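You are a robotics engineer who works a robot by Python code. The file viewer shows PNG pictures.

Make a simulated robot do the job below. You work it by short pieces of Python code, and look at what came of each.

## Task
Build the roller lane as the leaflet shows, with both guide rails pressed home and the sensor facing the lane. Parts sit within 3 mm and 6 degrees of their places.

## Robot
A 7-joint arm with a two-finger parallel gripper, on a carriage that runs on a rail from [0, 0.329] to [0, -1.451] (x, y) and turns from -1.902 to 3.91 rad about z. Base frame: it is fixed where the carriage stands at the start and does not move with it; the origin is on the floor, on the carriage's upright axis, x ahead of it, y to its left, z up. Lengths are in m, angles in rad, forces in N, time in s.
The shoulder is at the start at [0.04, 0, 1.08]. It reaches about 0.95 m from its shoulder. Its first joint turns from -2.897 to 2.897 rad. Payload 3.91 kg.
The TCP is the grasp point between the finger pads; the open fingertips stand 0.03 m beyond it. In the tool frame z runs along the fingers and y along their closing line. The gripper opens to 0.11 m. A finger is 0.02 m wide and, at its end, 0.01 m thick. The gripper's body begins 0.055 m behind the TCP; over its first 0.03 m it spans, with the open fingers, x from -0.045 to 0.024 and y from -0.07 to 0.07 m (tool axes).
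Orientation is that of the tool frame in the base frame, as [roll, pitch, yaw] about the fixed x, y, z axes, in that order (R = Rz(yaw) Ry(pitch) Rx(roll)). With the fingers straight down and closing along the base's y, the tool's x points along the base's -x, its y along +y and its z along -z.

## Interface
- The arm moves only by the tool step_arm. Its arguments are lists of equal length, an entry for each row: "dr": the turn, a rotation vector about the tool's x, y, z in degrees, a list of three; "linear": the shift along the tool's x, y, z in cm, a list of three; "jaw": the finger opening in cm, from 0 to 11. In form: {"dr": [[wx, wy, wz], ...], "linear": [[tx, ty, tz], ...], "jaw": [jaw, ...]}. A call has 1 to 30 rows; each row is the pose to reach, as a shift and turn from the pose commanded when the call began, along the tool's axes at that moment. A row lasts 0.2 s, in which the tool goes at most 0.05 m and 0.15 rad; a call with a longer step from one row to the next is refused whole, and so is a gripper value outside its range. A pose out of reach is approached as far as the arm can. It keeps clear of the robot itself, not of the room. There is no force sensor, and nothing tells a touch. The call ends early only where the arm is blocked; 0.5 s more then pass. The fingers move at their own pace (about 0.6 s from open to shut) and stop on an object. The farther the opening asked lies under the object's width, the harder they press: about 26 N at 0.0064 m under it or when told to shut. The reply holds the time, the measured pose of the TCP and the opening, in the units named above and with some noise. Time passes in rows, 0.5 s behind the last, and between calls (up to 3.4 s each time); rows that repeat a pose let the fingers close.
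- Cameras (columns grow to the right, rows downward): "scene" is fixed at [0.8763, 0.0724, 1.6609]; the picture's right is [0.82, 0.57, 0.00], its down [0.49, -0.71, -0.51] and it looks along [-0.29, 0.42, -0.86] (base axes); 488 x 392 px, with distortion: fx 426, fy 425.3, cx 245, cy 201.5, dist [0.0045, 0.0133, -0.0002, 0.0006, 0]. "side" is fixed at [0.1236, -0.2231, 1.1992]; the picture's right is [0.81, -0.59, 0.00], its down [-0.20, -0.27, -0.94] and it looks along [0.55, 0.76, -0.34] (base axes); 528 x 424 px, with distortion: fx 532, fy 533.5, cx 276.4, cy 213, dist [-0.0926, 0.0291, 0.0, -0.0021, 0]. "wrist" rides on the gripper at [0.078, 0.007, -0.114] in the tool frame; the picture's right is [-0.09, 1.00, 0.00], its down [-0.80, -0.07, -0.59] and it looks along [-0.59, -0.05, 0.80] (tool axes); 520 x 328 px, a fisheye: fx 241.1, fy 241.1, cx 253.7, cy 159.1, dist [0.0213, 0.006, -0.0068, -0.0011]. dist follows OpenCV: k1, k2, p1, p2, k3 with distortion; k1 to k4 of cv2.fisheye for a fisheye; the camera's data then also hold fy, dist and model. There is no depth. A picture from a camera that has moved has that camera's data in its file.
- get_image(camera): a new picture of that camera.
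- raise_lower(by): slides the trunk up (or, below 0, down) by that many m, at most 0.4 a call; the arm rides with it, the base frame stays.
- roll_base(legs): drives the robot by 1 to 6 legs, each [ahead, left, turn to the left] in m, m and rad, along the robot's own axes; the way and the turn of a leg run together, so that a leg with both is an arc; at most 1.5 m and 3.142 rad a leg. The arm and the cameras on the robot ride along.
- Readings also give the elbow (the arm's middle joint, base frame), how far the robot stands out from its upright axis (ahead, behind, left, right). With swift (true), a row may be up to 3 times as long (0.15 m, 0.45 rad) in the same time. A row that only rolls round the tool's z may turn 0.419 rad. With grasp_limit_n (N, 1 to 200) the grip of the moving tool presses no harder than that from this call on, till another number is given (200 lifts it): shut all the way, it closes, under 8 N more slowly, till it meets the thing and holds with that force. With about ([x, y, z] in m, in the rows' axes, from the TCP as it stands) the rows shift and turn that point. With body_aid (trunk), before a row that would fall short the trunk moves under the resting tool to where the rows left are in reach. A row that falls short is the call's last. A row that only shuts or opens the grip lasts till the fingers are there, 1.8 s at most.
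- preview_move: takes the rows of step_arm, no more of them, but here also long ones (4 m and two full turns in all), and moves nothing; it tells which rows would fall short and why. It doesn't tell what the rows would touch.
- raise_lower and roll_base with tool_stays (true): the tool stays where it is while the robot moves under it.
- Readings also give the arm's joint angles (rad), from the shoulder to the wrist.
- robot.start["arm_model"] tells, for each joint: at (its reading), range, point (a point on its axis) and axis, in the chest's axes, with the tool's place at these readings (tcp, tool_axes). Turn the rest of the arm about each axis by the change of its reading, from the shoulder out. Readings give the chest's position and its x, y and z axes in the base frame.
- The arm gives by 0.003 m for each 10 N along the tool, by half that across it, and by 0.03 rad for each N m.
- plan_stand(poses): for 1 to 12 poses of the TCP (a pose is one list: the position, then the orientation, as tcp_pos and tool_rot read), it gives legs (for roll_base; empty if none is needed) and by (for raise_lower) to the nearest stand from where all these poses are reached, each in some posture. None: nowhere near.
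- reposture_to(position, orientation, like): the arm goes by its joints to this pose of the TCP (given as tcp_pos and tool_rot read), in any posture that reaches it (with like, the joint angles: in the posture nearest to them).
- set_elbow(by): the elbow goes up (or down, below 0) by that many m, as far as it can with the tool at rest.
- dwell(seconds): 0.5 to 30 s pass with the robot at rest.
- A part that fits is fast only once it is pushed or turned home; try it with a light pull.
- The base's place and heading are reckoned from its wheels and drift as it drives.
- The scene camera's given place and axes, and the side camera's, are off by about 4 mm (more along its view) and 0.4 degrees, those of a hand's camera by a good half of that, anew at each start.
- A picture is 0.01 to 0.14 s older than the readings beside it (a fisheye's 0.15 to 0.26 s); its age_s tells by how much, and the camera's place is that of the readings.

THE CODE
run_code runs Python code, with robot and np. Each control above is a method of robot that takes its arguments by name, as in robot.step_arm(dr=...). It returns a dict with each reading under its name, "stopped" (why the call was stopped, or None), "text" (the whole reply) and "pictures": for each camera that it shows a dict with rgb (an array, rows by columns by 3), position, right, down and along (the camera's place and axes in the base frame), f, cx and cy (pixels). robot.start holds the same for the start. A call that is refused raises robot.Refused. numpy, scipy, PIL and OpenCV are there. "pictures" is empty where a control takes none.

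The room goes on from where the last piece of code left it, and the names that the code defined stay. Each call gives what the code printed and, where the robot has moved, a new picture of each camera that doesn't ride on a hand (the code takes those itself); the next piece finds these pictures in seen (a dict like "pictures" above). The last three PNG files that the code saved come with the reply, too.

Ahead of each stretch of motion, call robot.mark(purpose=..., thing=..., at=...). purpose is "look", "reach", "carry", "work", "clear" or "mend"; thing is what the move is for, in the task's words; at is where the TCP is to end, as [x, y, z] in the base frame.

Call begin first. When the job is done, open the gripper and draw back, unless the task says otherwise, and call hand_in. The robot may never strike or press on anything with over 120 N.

Request:
begin()

```text
The code runs in /workdir/runs/start0.
time_s: 0.0
tcp_pos: [0.4455, 0.2101, 1.083]
tool_rot: [3.141, 0.001, -3.142]
grip_width: 0.1102
joint angles: [-0.387, 0.243, 0.105, 1.868, -0.03, 1.033, 0.504]
elbow: [0.1573, 0.0516, 1.44]
trunk travel left (down, up): [-0.525, 0.065]
robot x, y, heading: [0.0031, 0.0015, -0.001]
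stands out: [0.501, 0.209, 0.539, 1.661]
chest position: [0.0008, -0.0, 1.0801]
chest axes: [[1.0, 0.0, 0.0], [0.0, 1.0, 0.0], [0.0, 0.0, 1.0]]
at 0 s; pictures: scene, side
```

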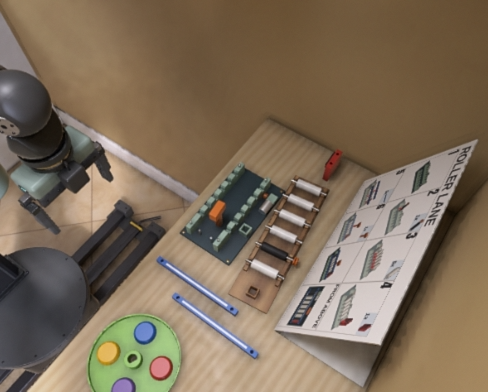

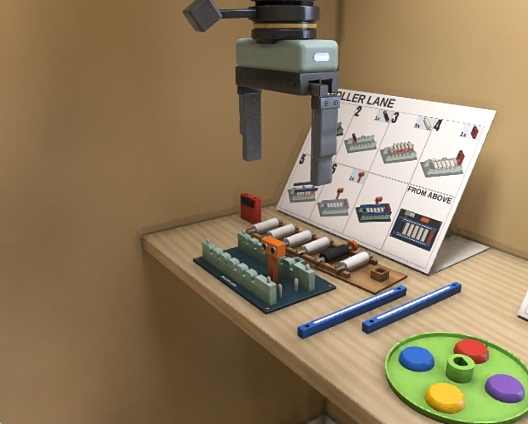

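```python
from PIL import Image
import cv2, json
print(robot.start.keys())
for k,v in robot.start.items():
    if k not in('pictures',): print(k, v)
pics={}
for c in ['scene','side','wrist']:
    r=robot.get_image(camera=c)
    p=r['pictures'][c]
    pics[c]=p
    print(c,{k:v for k,v in p.items() if k!='rgb'})
    Image.fromarray(p['rgb']).resize((p['rgb'].shape[1]*3,p['rgb'].shape[0]*3),Image.LANCZOS).save(f'{c}.png')
```

```text
dict_keys(['stopped', 'text', 'time_s', 'tcp_pos', 'tool_rot', 'grip_width', 'joint angles', 'elbow', 'trunk travel left (down, up)', 'robot x, y, heading', 'stands out', 'chest position', 'chest axes', 'pictures', 'arm_model'])
stopped None
text time_s: 0.0
tcp_pos: [0.4455, 0.2101, 1.083]
tool_rot: [3.141, 0.001, -3.142]
grip_width: 0.1102
joint angles: [-0.387, 0.243, 0.105, 1.868, -0.03, 1.033, 0.504]
elbow: [0.1573, 0.0516, 1.44]
trunk travel left (down, up): [-0.525, 0.065]
robot x, y, heading: [0.0031, 0.0015, -0.001]
stands out: [0.501, 0.209, 0.539, 1.661]
chest position: [0.0008, -0.0, 1.0801]
chest axes: [[1.0, 0.0, 0.0], [0.0, 1.0, 0.0], [0.0, 0.0, 1.0]]
time_s 0.0
tcp_pos [0.4455, 0.2101, 1.083]
tool_rot [3.141, 0.001, -3.142]
grip_width 0.1102
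joint angles [-0.387, 0.243, 0.105, 1.868, -0.03, 1.033, 0.504]
elbow [0.1573, 0.0516, 1.44]
trunk travel left (down, up) [-0.525, 0.065]
robot x, y, heading [0.0031, 0.0015, -0.001]
stands out [0.501, 0.209, 0.539, 1.661]
chest position [0.0008, -0.0, 1.0801]
chest axes [[1.0, 0.0, 0.0], [0.0, 1.0, 0.0], [0.0, 0.0, 1.0]]
arm_model {'at': [-0.38764, 0.24173, 0.10472, 1.86768, -0.02967, 1.03341, 0.50423], 'range': [[-2.86234, 2.86234], [-1.46608, 2.05949], [-2.56563, 2.56563], [0.03491, 2.56563], [-2.86234, 2.86234], [-2.00713, 2.00713], [-3.00197, 3.00197]], 'point': [[0.04, 0.0, -0.16], [0.04, 0.0, 0.0], [0.0653, 0.0103, 0.1107], [0.1565, 0.0519, 0.3599], [0.2606, 0.1081, 0.3335], [0.4448, 0.2097, 0.2082], [0.4448, 0.2097, 0.1382]], 'axis': [[0.0, 0.0, -1.0], [-0.3781, 0.9258, 0.0], [0.2217, 0.0905, 0.9709], [-0.4699, 0.8823, 0.025], [0.7522, 0.4151, -0.5117], [-0.4834, 0.8754, -0.0004], [0.0004, -0.0002, -1.0]], 'slides': [False, False, False, False, False, False, False], 'tcp': [0.4449, 0.2096, 0.0032], 'tool_axes': [[-1.0, -0.0003, -0.0004], [-0.0003, 1.0, -0.0002], [0.0004, -0.0002, -1.0]]}
scene {'position': array([0.8763, 0.0724, 1.6609]), 'right': array([0.8227, 0.5685, 0.    ]), 'down': array([ 0.4902, -0.7093, -0.5066]), 'along': array([-0.288 ,  0.4168, -0.8622]), 'f': 426.0, 'cx': 245.0, 'cy': 201.5, 'fy': 425.3, 'dist': array([ 0.0045,  0.0133, -0.0002,  0.0006,  0.    ]), 'model': 'radial', 'age_s': 0.037}
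side {'position': array([ 0.1236, -0.2231,  1.1992]), 'right': array([ 0.8091, -0.5876,  0.    ]), 'down': array([-0.1974, -0.2718, -0.9419]), 'along': array([ 0.5535,  0.7621, -0.3359]), 'f': 532.0, 'cx': 276.4, 'cy': 213.0, 'fy': 533.5, 'dist': array([-0.0926,  0.0291,  0.    , -0.0021,  0.    ]), 'model': 'radial', 'age_s': 0.069}
wrist {'position': array([0.3687, 0.2157, 1.1993]), 'right': array([8.750e-02, 9.961e-01, 1.000e-04]), 'down': array([ 0.8008, -0.0703,  0.5947]), 'along': array([ 0.5925, -0.0519, -0.8039]), 'f': 241.1, 'cx': 253.7, 'cy': 159.1, 'fy': 241.1, 'dist': array([ 0.0213,  0.006 , -0.0068, -0.0011]), 'model': 'fisheye', 'age_s': 0.17}
at 0 s; pictures: scene.png, side.png, wrist.png
```

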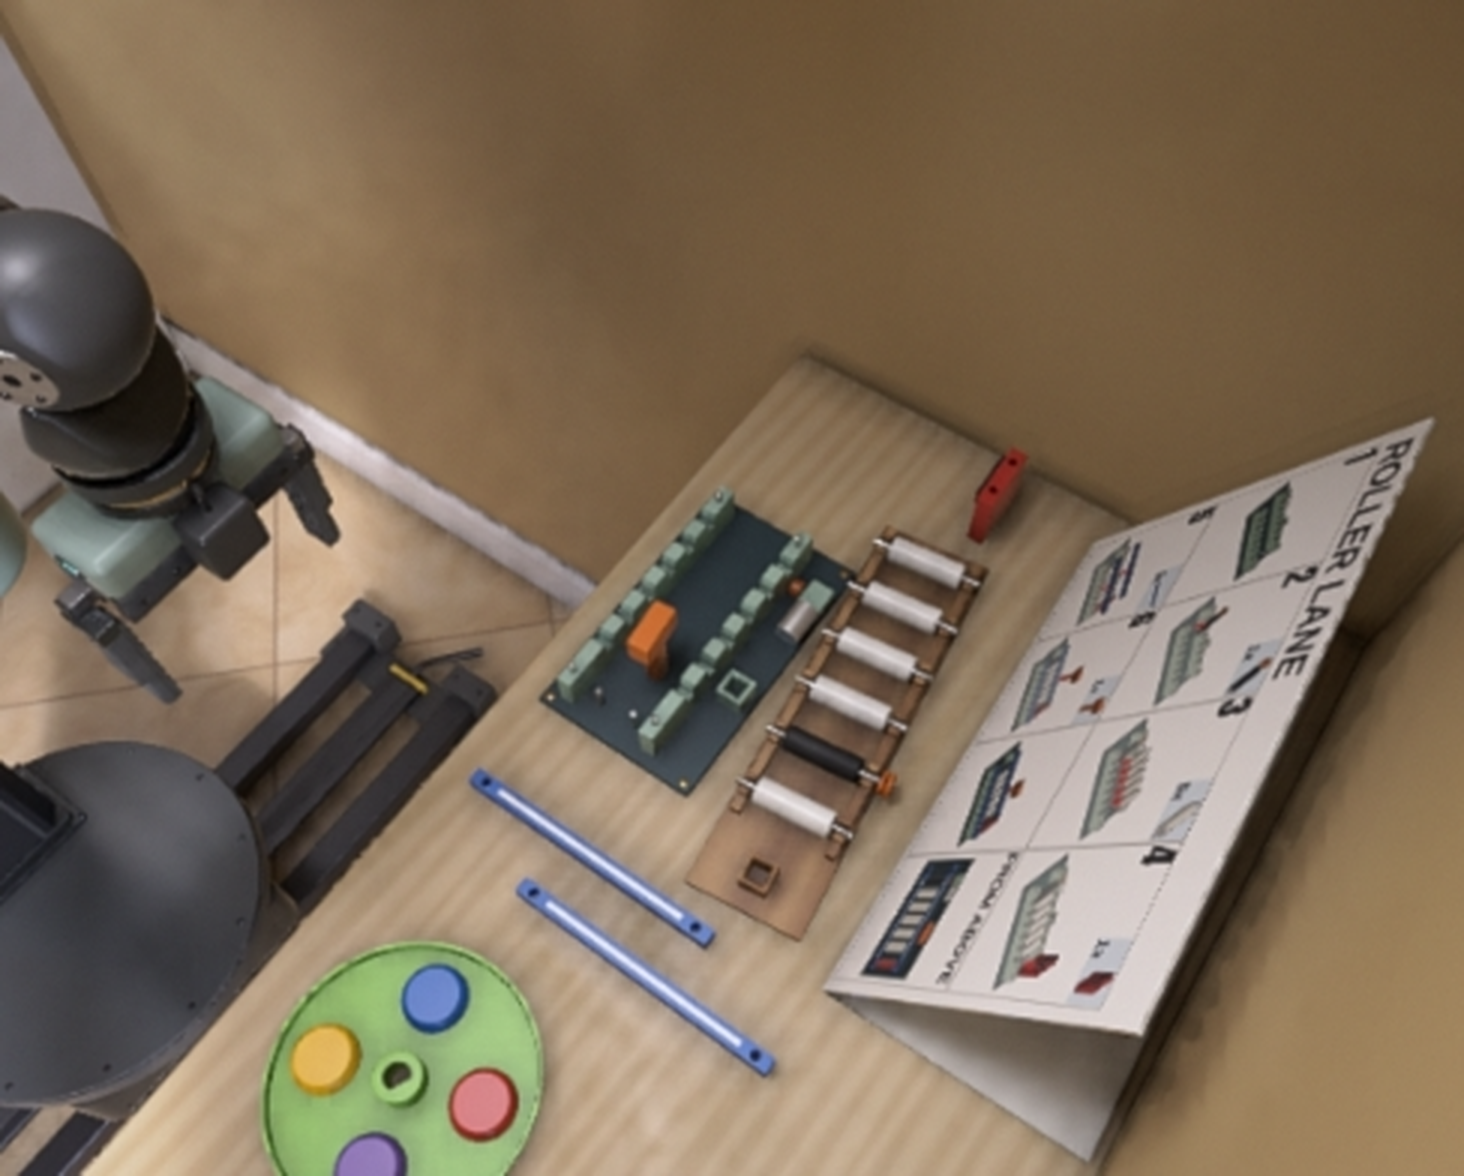

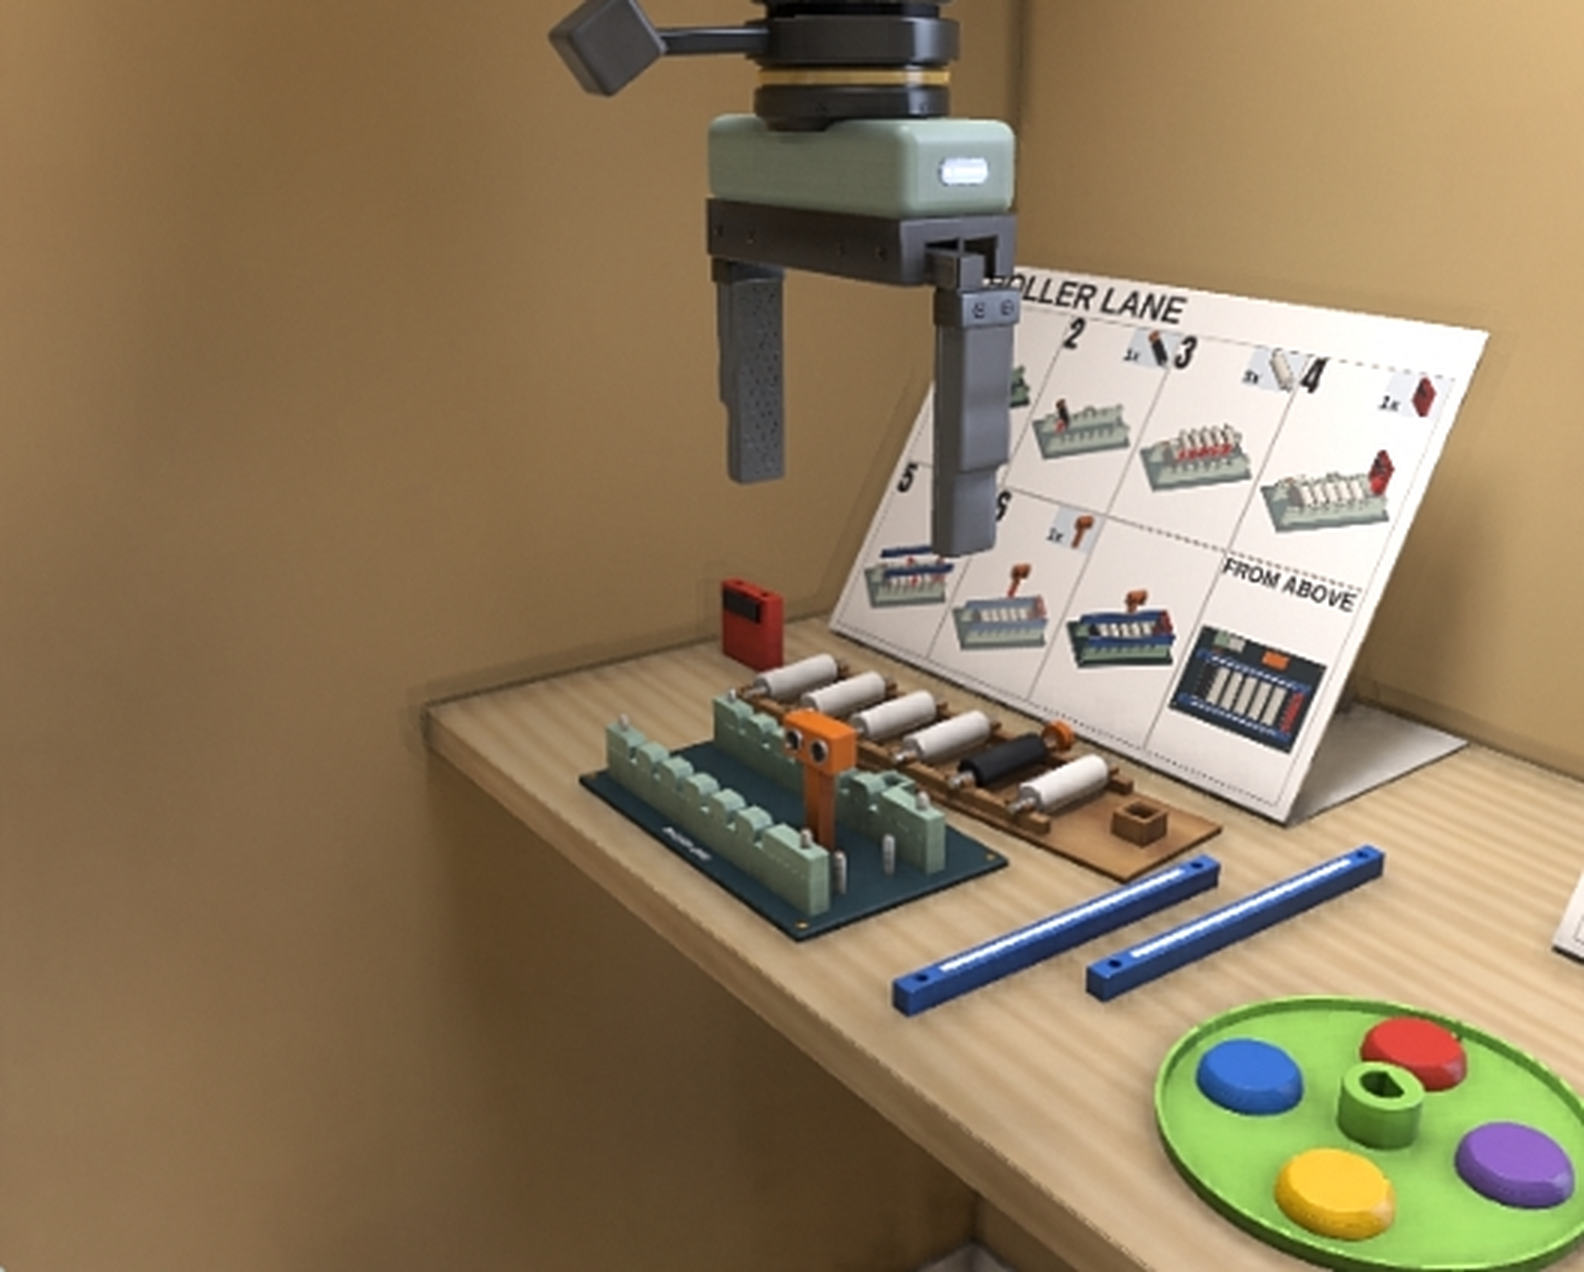

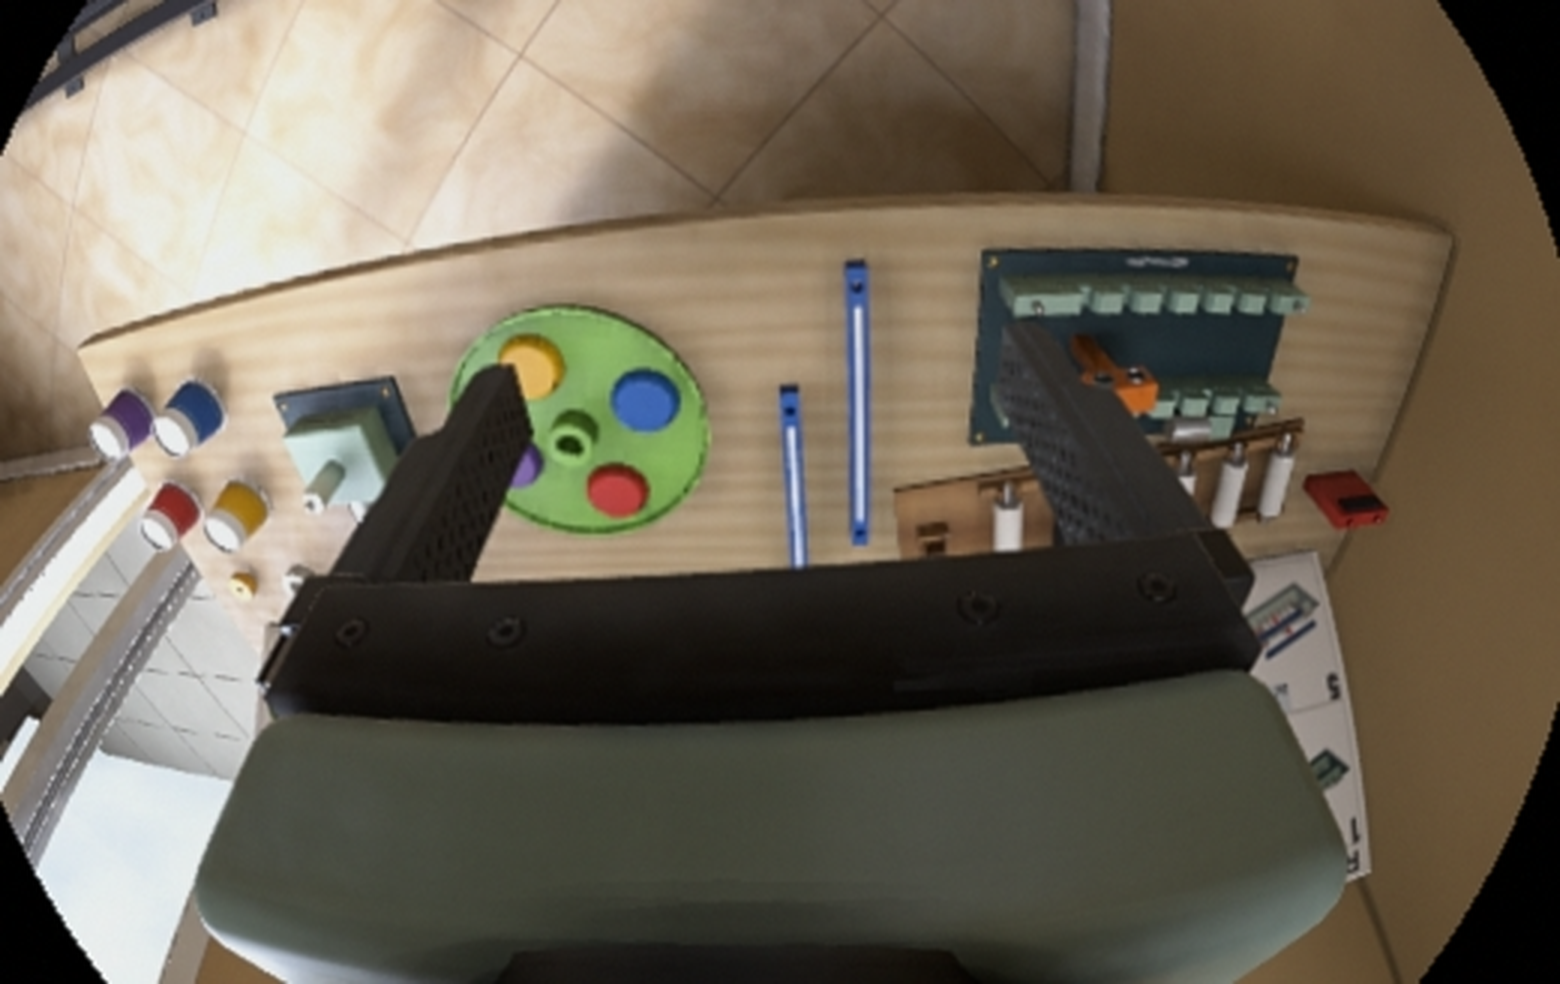

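```python
def avg(c,n=12):
    acc=None
    for i in range(n):
        p=robot.get_image(camera=c)['pictures'][c]
        acc=p['rgb'].astype(float) if acc is None else acc+p['rgb']
    p=dict(p); p['rgb']=np.clip(acc/n,0,255).astype(np.uint8); p['f32']=acc/n
    return p
def crop(p,box,s,name,grid=True,gamma=1.0,marks=None,step=10):
    x0,y0,x1,y1=box
    im=p['f32'] if 'f32' in p else p['rgb'].astype(float)
    im=(np.clip(im/255,0,1)**gamma*255).astype(np.float32)
    W,H=int((x1-x0)*s),int((y1-y0)*s)
    # out pixel (i) center -> source x0 + i/s
    mx,my=np.meshgrid(x0+np.arange(W)/s,y0+np.arange(H)/s)
    o=cv2.remap(im,mx.astype(np.float32),my.astype(np.float32),cv2.INTER_LANCZOS4)
    o=np.ascontiguousarray(np.clip(o,0,255).astype(np.uint8))
    if grid:
        for x in range(int(np.ceil(x0/step))*step,int(x1),step):
            X=int((x-x0)*s); cv2.line(o,(X,0),(X,8),(255,255,0),1); cv2.putText(o,str(x),(X+2,20),0,0.4,(255,255,0),1)
        for y in range(int(np.ceil(y0/step))*step,int(y1),step):
            Y=int((y-y0)*s); cv2.line(o,(0,Y),(8,Y),(255,255,0),1); cv2.putText(o,str(y),(10,Y+4),0,0.4,(255,255,0),1)
    if marks is not None:
        for m in marks:
            m=np.asarray(m,float)
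            if m.ndim==1:
                X,Y=int(round((m[0]-x0)*s)),int(round((m[1]-y0)*s)); cv2.drawMarker(o,(X,Y),(255,0,255),cv2.MARKER_CROSS,9,1)
            else:
                pts=np.round((m-[x0,y0])*s*16).astype(np.int32); cv2.polylines(o,[pts],False,(255,0,255),1,cv2.LINE_AA,4)
    if name: Image.fromarray(o).save(name)
    return o
A0={c:avg(c,20) for c in ['scene','side','wrist']}
print(robot.get_image(camera='side')['time_s'])
crop(A0['side'],(270,80,505,280),7,'a.png')
crop(A0['scene'],(270,130,488,355),6,'b.png')
crop(A0['side'],(185,185,420,320),7,'c.png')
```

```text
Traceback (most recent call last):
  File "code2", line 33, in <module>
    print(robot.get_image(camera='side')['time_s'])
          ~~~~~~~~~~~~~~~~~~~~~~~~~~~~~~^^^^^^^^^^
KeyError: 'time_s'
at 0 s; pictures: none, as the robot has not moved
```

```python
crop(A0['side'],(270,80,505,280),7,'a.png')
crop(A0['scene'],(270,130,488,355),6,'b.png')
crop(A0['side'],(185,185,420,320),7,'c.png')
print(robot.get_image(camera='side').keys())
```

```text
dict_keys(['stopped', 'text', 'taken', 'pictures'])
at 0 s; pictures: a.png, b.png, c.png
```

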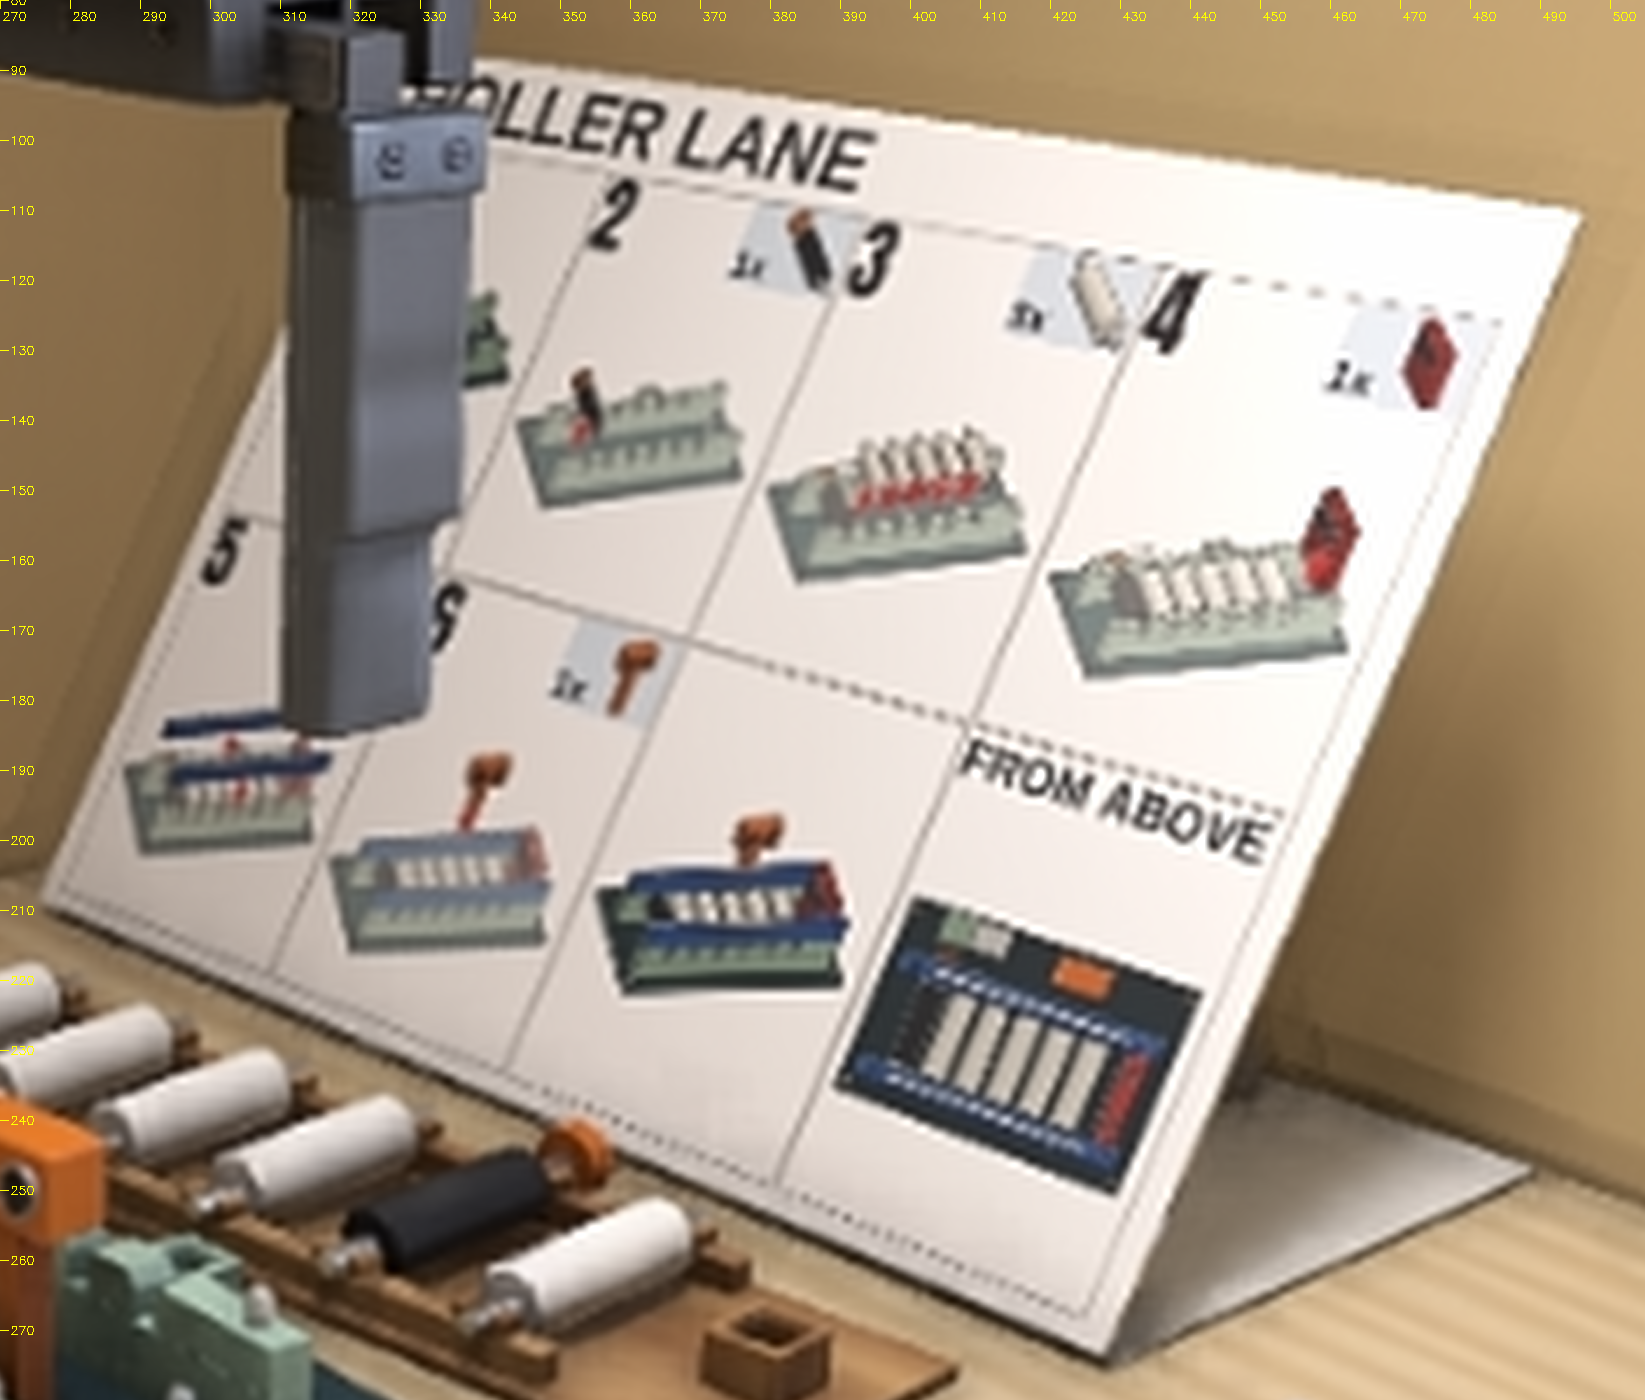

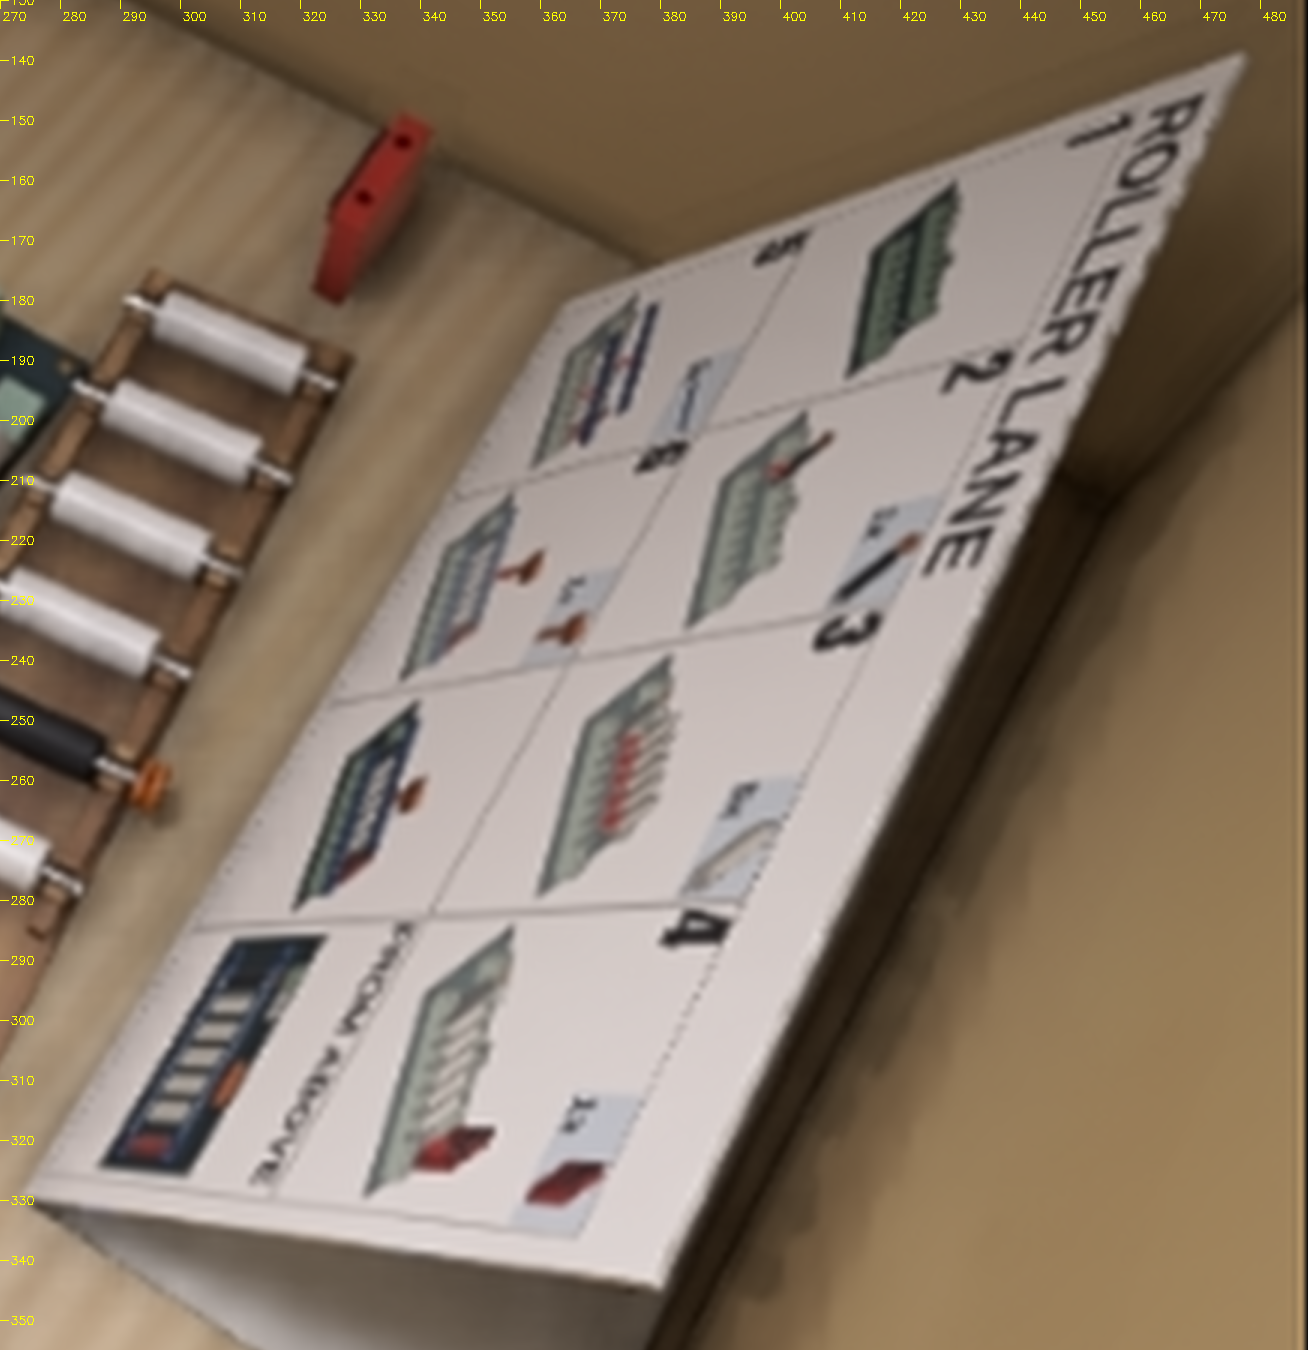

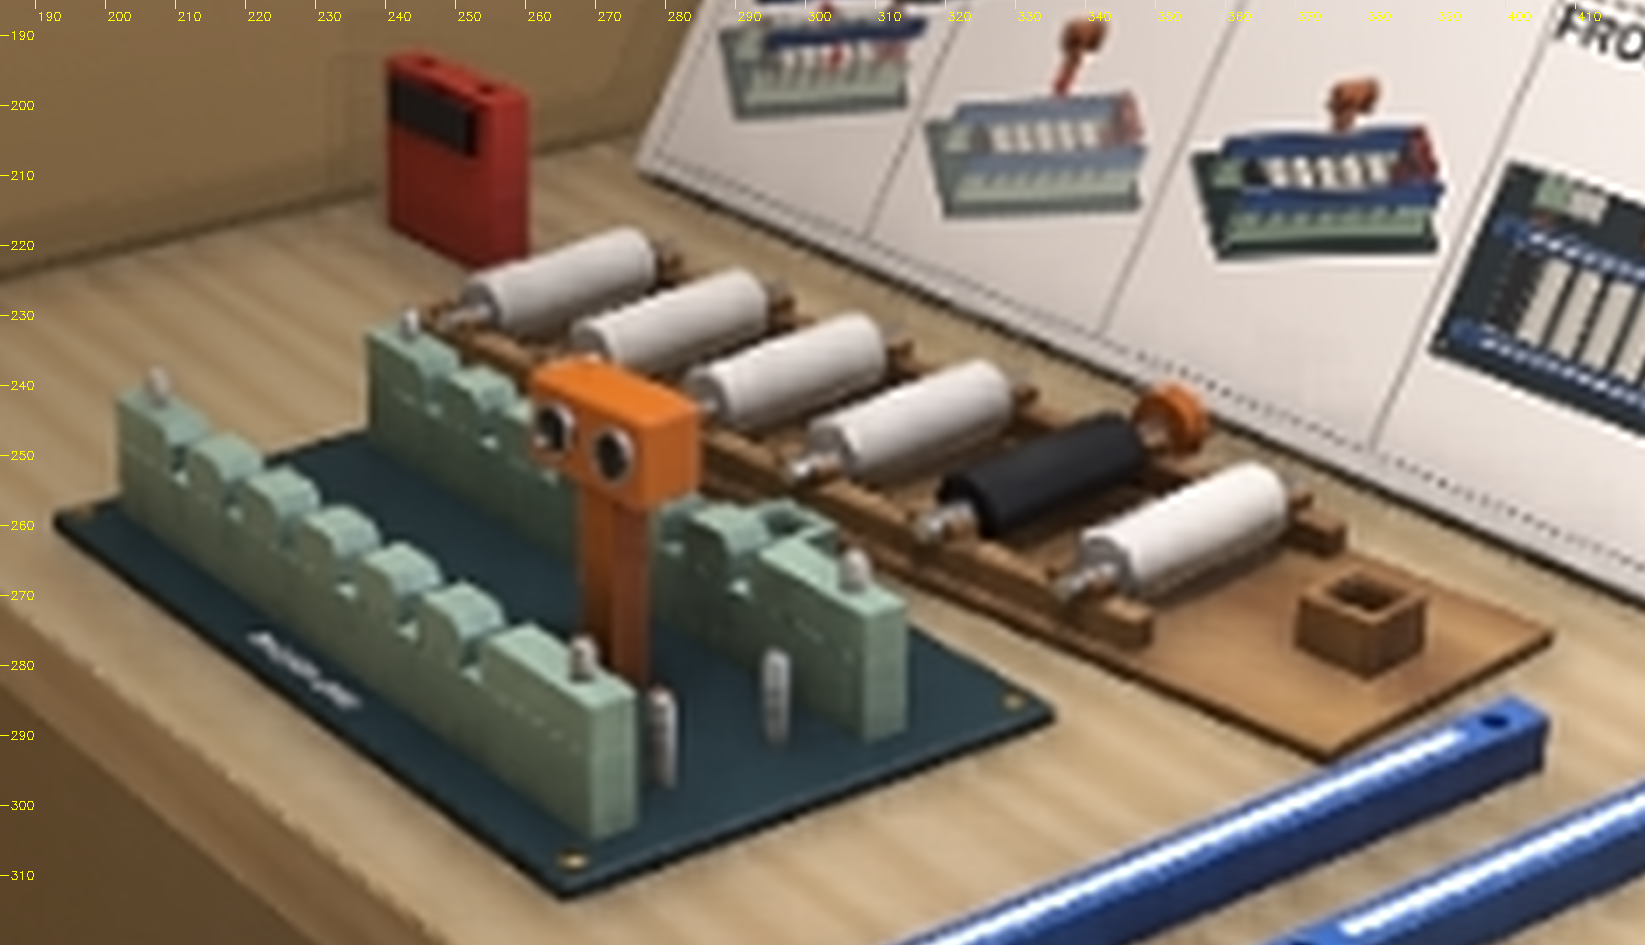

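```python
crop(A0['scene'],(170,150,300,275),11,'a.png',gamma=0.75)
crop(A0['scene'],(220,140,350,320),8,'b.png',gamma=0.75)
crop(A0['wrist'],(310,70,475,190),9,'c.png',gamma=0.75)
```

```text
at 0 s; pictures: a.png, b.png, c.png
```

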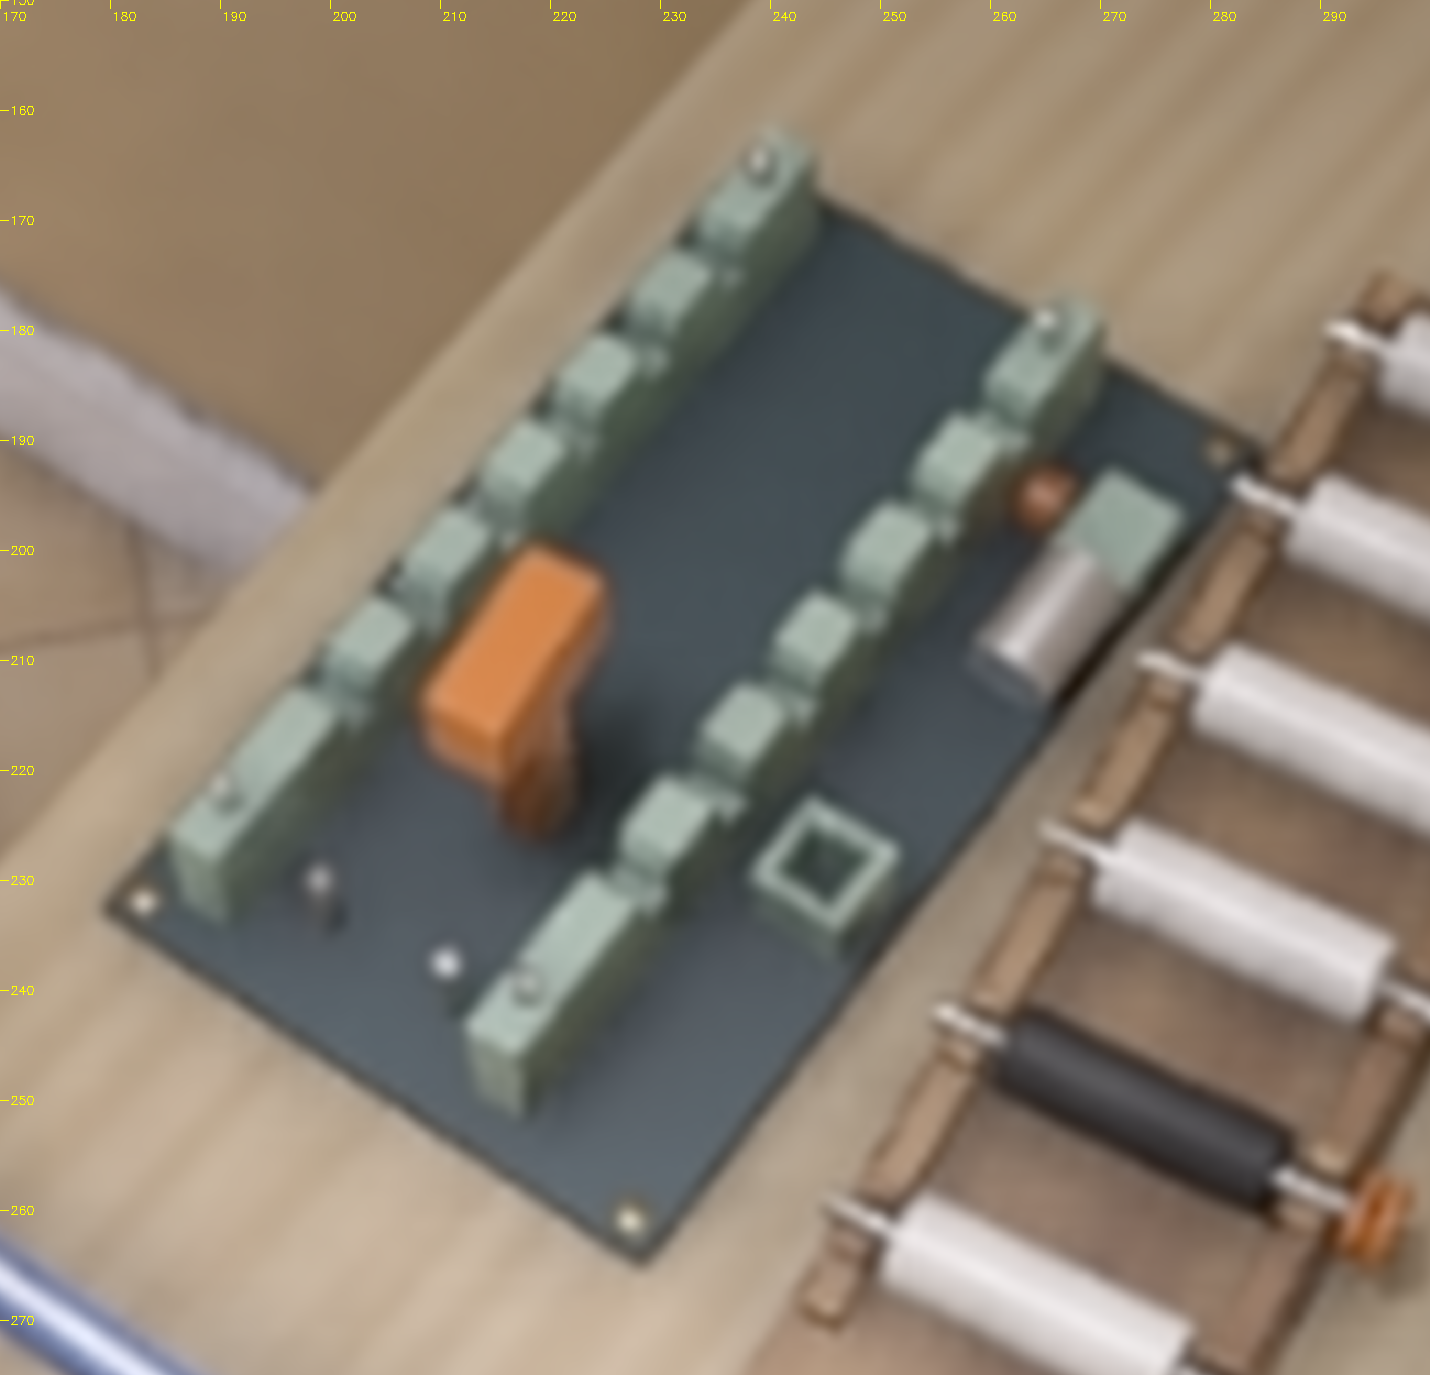

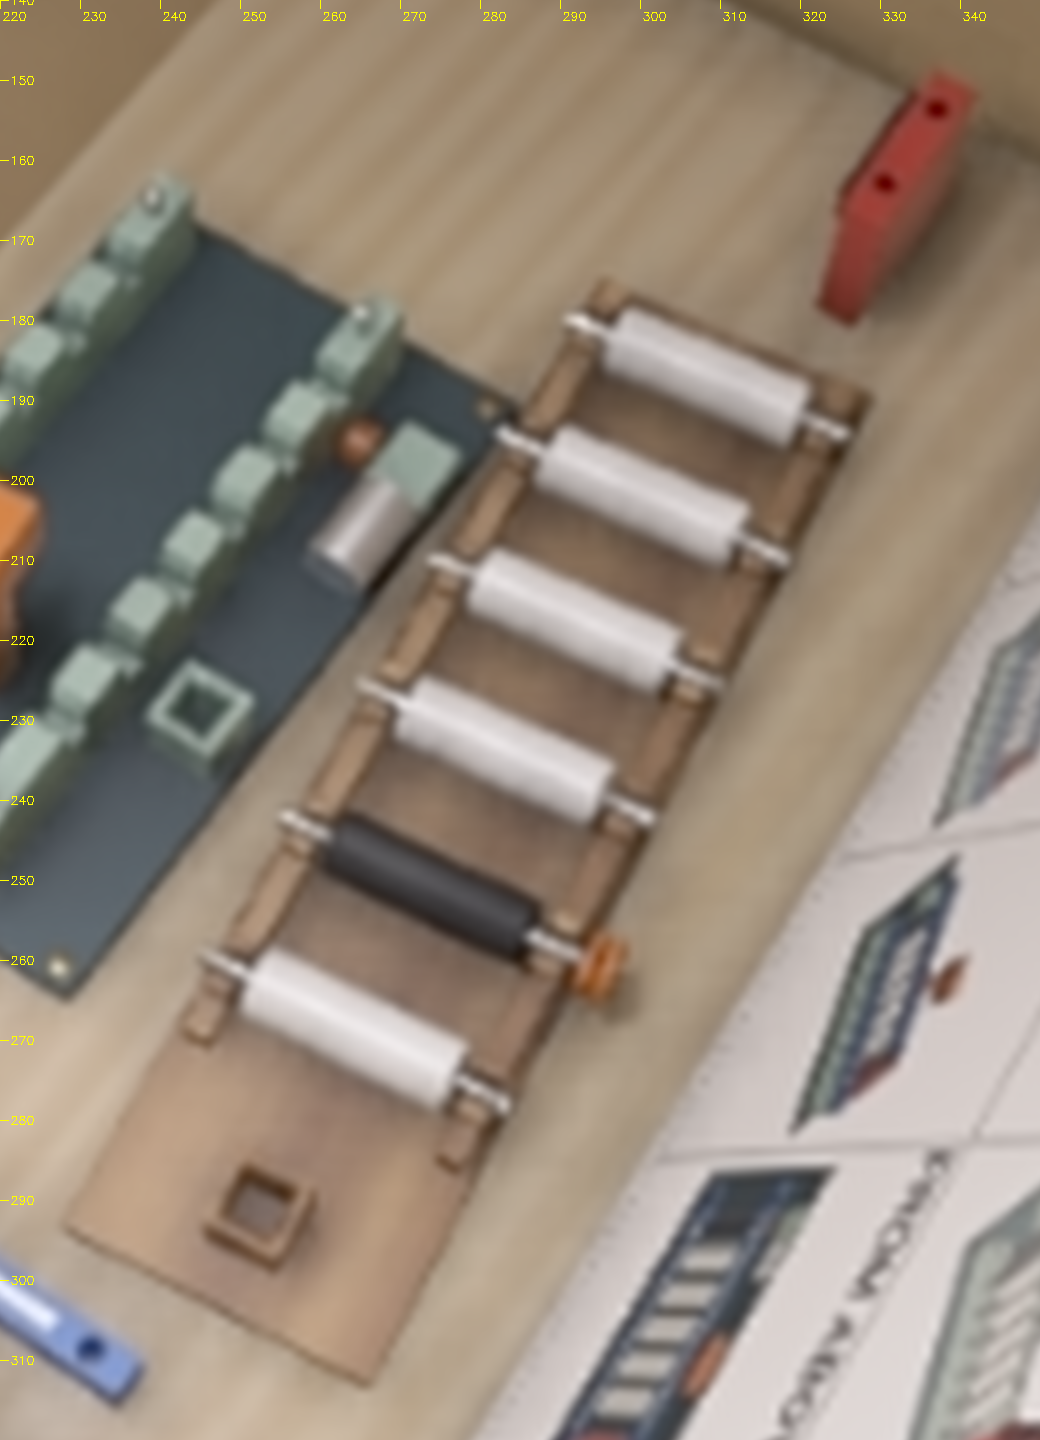

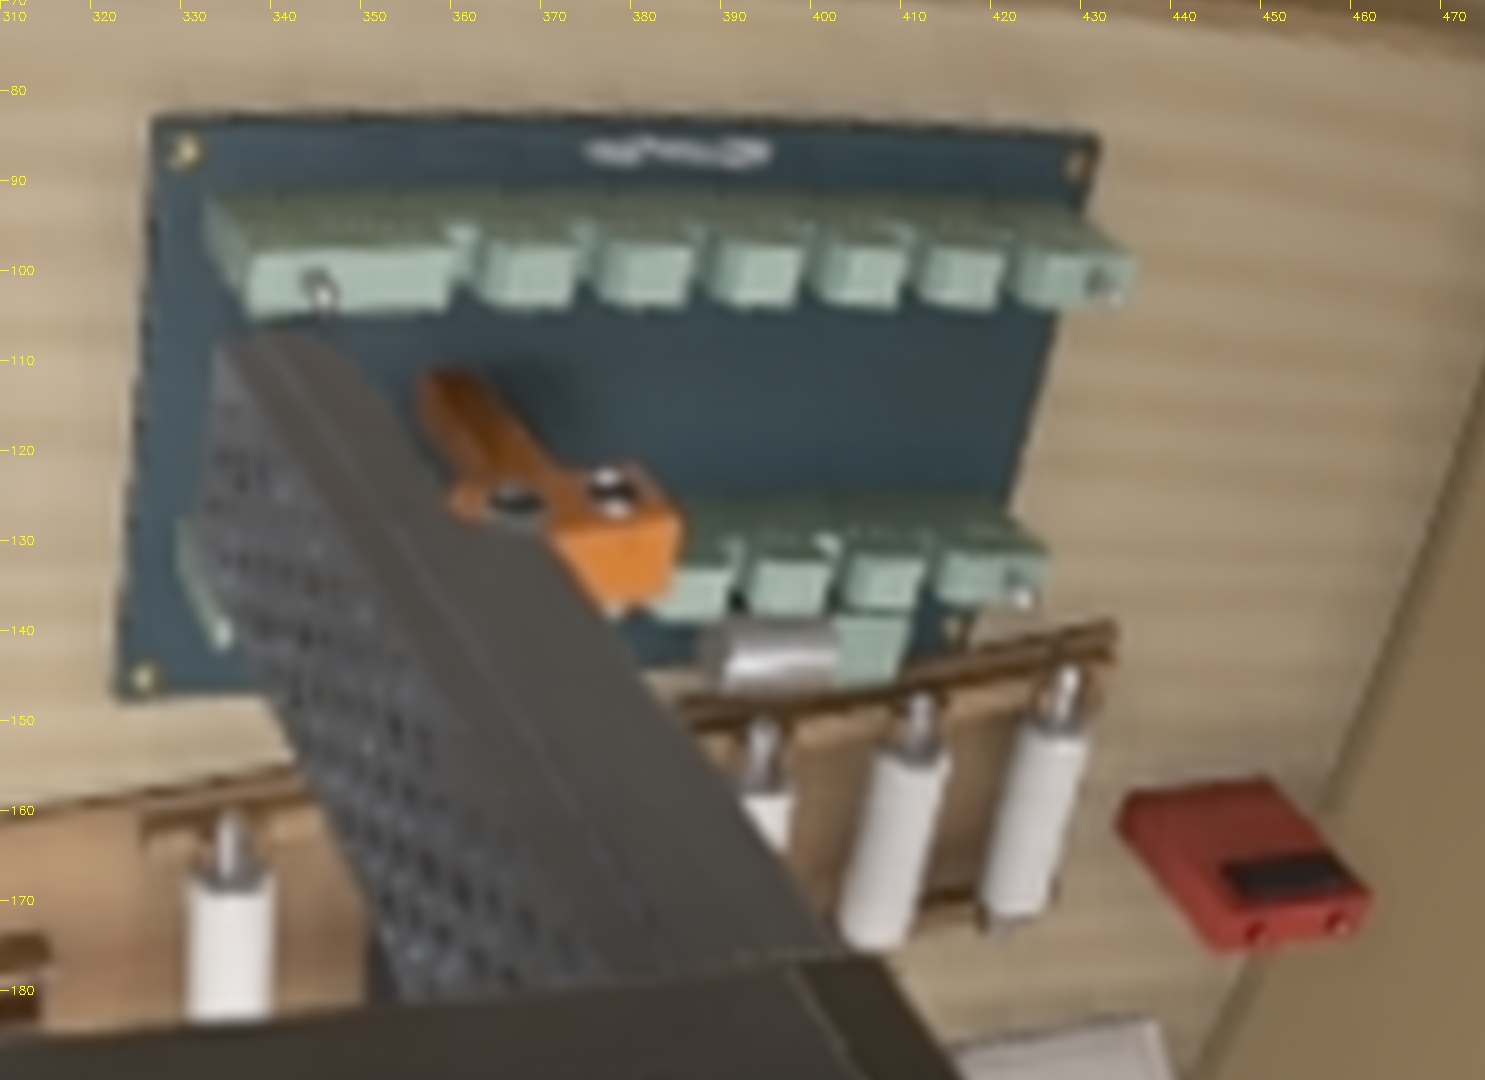

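```python
from scipy.spatial.transform import Rotation as Rot
from scipy.optimize import least_squares
np.set_printoptions(precision=4,suppress=True,linewidth=160)
def camR(p):
    M=np.array([p['right'],p['down'],p['along']],float).T
    U,_,Vt=np.linalg.svd(M); return U@Vt
def proj(p,X):
    X=np.atleast_2d(np.asarray(X,float))
    Rm=p['R'] if 'R' in p else camR(p)
    c=(X-p['position'])@Rm
    d=p['dist']
    if p['model']=='fisheye':
        r=np.hypot(c[:,0],c[:,1])+1e-12; th=np.arctan2(r,c[:,2])
        td=th*(1+d[0]*th**2+d[1]*th**4+d[2]*th**6+d[3]*th**8)
        x=c[:,0]/r*td; y=c[:,1]/r*td
    else:
        a=c[:,0]/c[:,2]; b=c[:,1]/c[:,2]; r2=a*a+b*b
        k=1+d[0]*r2+d[1]*r2**2+d[4]*r2**3
        x=a*k+2*d[2]*a*b+d[3]*(r2+2*a*a); y=b*k+d[2]*(r2+2*b*b)+2*d[3]*a*b
    return np.stack([p['f']*x+p['cx'],p['fy']*y+p['cy']],1)
def ray(p,uv):
    uv=np.atleast_2d(np.asarray(uv,float))
    Rm=p['R'] if 'R' in p else camR(p)
    x=(uv[:,0]-p['cx'])/p['f']; y=(uv[:,1]-p['cy'])/p['fy']; d=p['dist']
    if p['model']=='fisheye':
        td=np.hypot(x,y)+1e-12; th=td.copy()
        for i in range(20): th=td/(1+d[0]*th**2+d[1]*th**4+d[2]*th**6+d[3]*th**8)
        v=np.stack([x/td*np.sin(th),y/td*np.sin(th),np.cos(th)],1)
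    else:
        a,b=x.copy(),y.copy()
        for i in range(20):
            r2=a*a+b*b;k=1+d[0]*r2+d[1]*r2**2+d[4]*r2**3
            a,b=(x-2*d[2]*a*b-d[3]*(r2+2*a*a))/k,(y-d[2]*(r2+2*b*b)-2*d[3]*a*b)/k
        v=np.stack([a,b,np.ones_like(a)],1); v/=np.linalg.norm(v,axis=1)[:,None]
    return v@Rm.T
def onz(p,uv,z):
    v=ray(p,uv); t=(z-p['position'][2])/v[:,2]
    return np.squeeze(p['position']+v*t[:,None])
def tri(obs):
    A=np.zeros((3,3));b=np.zeros(3)
    for p,uv in obs:
        v=ray(p,uv)[0]; M=np.eye(3)-np.outer(v,v); A+=M; b+=M@p['position']
    X=np.linalg.solve(A,b)
    return X,[proj(p,X)[0]-uv for p,uv in obs]
OBS={
'S1':dict(scene=(183.0,232.0),side=(266.9,307.7),wrist=(330.7,86.7)),
'S2':dict(scene=(227.3,260.9),side=(329.7,285.1),wrist=(325.9,145.3)),
'S3':dict(scene=(280.7,191.1),wrist=(415.9,140)),
'S4':dict(side=(197.1,258.0),wrist=(429.6,88.3)),
'P1':dict(scene=(190.2,221.8),side=(268.4,276.6),wrist=(345.8,102.8)),
'P2':dict(scene=(217.7,239.3),side=(307.1,264.3)),
'P3':dict(scene=(238.9,164.5),side=(207.6,238.1),wrist=(433.6,102.8)),
'P4':dict(scene=(265.1,179.1),side=(243.4,229.6),wrist=(423.7,136.3)),
'Q1':dict(scene=(199.1,229.9),side=(279.4,283.9)),
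'Q2':dict(scene=(210.5,237.5),side=(295.7,278.1)),
'RH1':dict(scene=(330.6,162.9),side=(254.4,197.7),wrist=(449.8,173.9)),
'RH2':dict(scene=(337.1,153.5),side=(245.7,193.9),wrist=(459,172.8)),
}
for k,o in OBS.items():
    X,res=tri([(A0[c],np.array(uv)) for c,uv in o.items()])
    print(k,X,np.round(res,1).tolist())
crop(A0['scene'],(150,245,270,365),10,'a.png',gamma=0.85)
crop(A0['side'],(290,255,470,345),9,'b.png',gamma=0.85)
crop(A0['wrist'],(240,75,340,195),10,'c.png',gamma=0.85)
```

```text
S1 [0.5179 0.3421 0.8028] [[-1.1, -0.3], [0.6, 1.8], [1.5, 1.6]]
S2 [0.6413 0.3417 0.8031] [[-1.0, -0.0], [0.9, 1.3], [1.5, 0.9]]
S3 [0.6422 0.5605 0.7992] [[-0.0, 0.1], [0.1, 0.0]]
S4 [0.513  0.5511 0.8102] [[-0.1, -0.0], [-0.0, 0.0]]
P1 [0.532  0.3578 0.8431] [[-1.0, -0.4], [0.7, 1.9], [1.5, 1.6]]
P2 [0.6077 0.3594 0.8439] [[-0.0, -0.7], [0.8, 0.5]]
P3 [0.532  0.5433 0.8433] [[-0.5, -0.7], [0.2, 1.4], [0.4, 1.2]]
P4 [0.6062 0.543  0.843 ] [[-0.4, -0.1], [0.3, 1.0], [0.7, 0.8]]
Q1 [0.5547 0.3608 0.8253] [[-0.0, -0.6], [0.7, 0.4]]
Q2 [0.5863 0.3604 0.8258] [[-0.0, -0.7], [0.9, 0.5]]
RH1 [0.7101 0.6617 0.8536] [[-0.2, -0.3], [0.3, 0.6], [0.2, 0.3]]
RH2 [0.7096 0.6944 0.8541] [[-0.1, -0.5], [0.4, 0.4], [0.0, 0.1]]
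at 0 s; pictures: a.png, b.png, c.png
```

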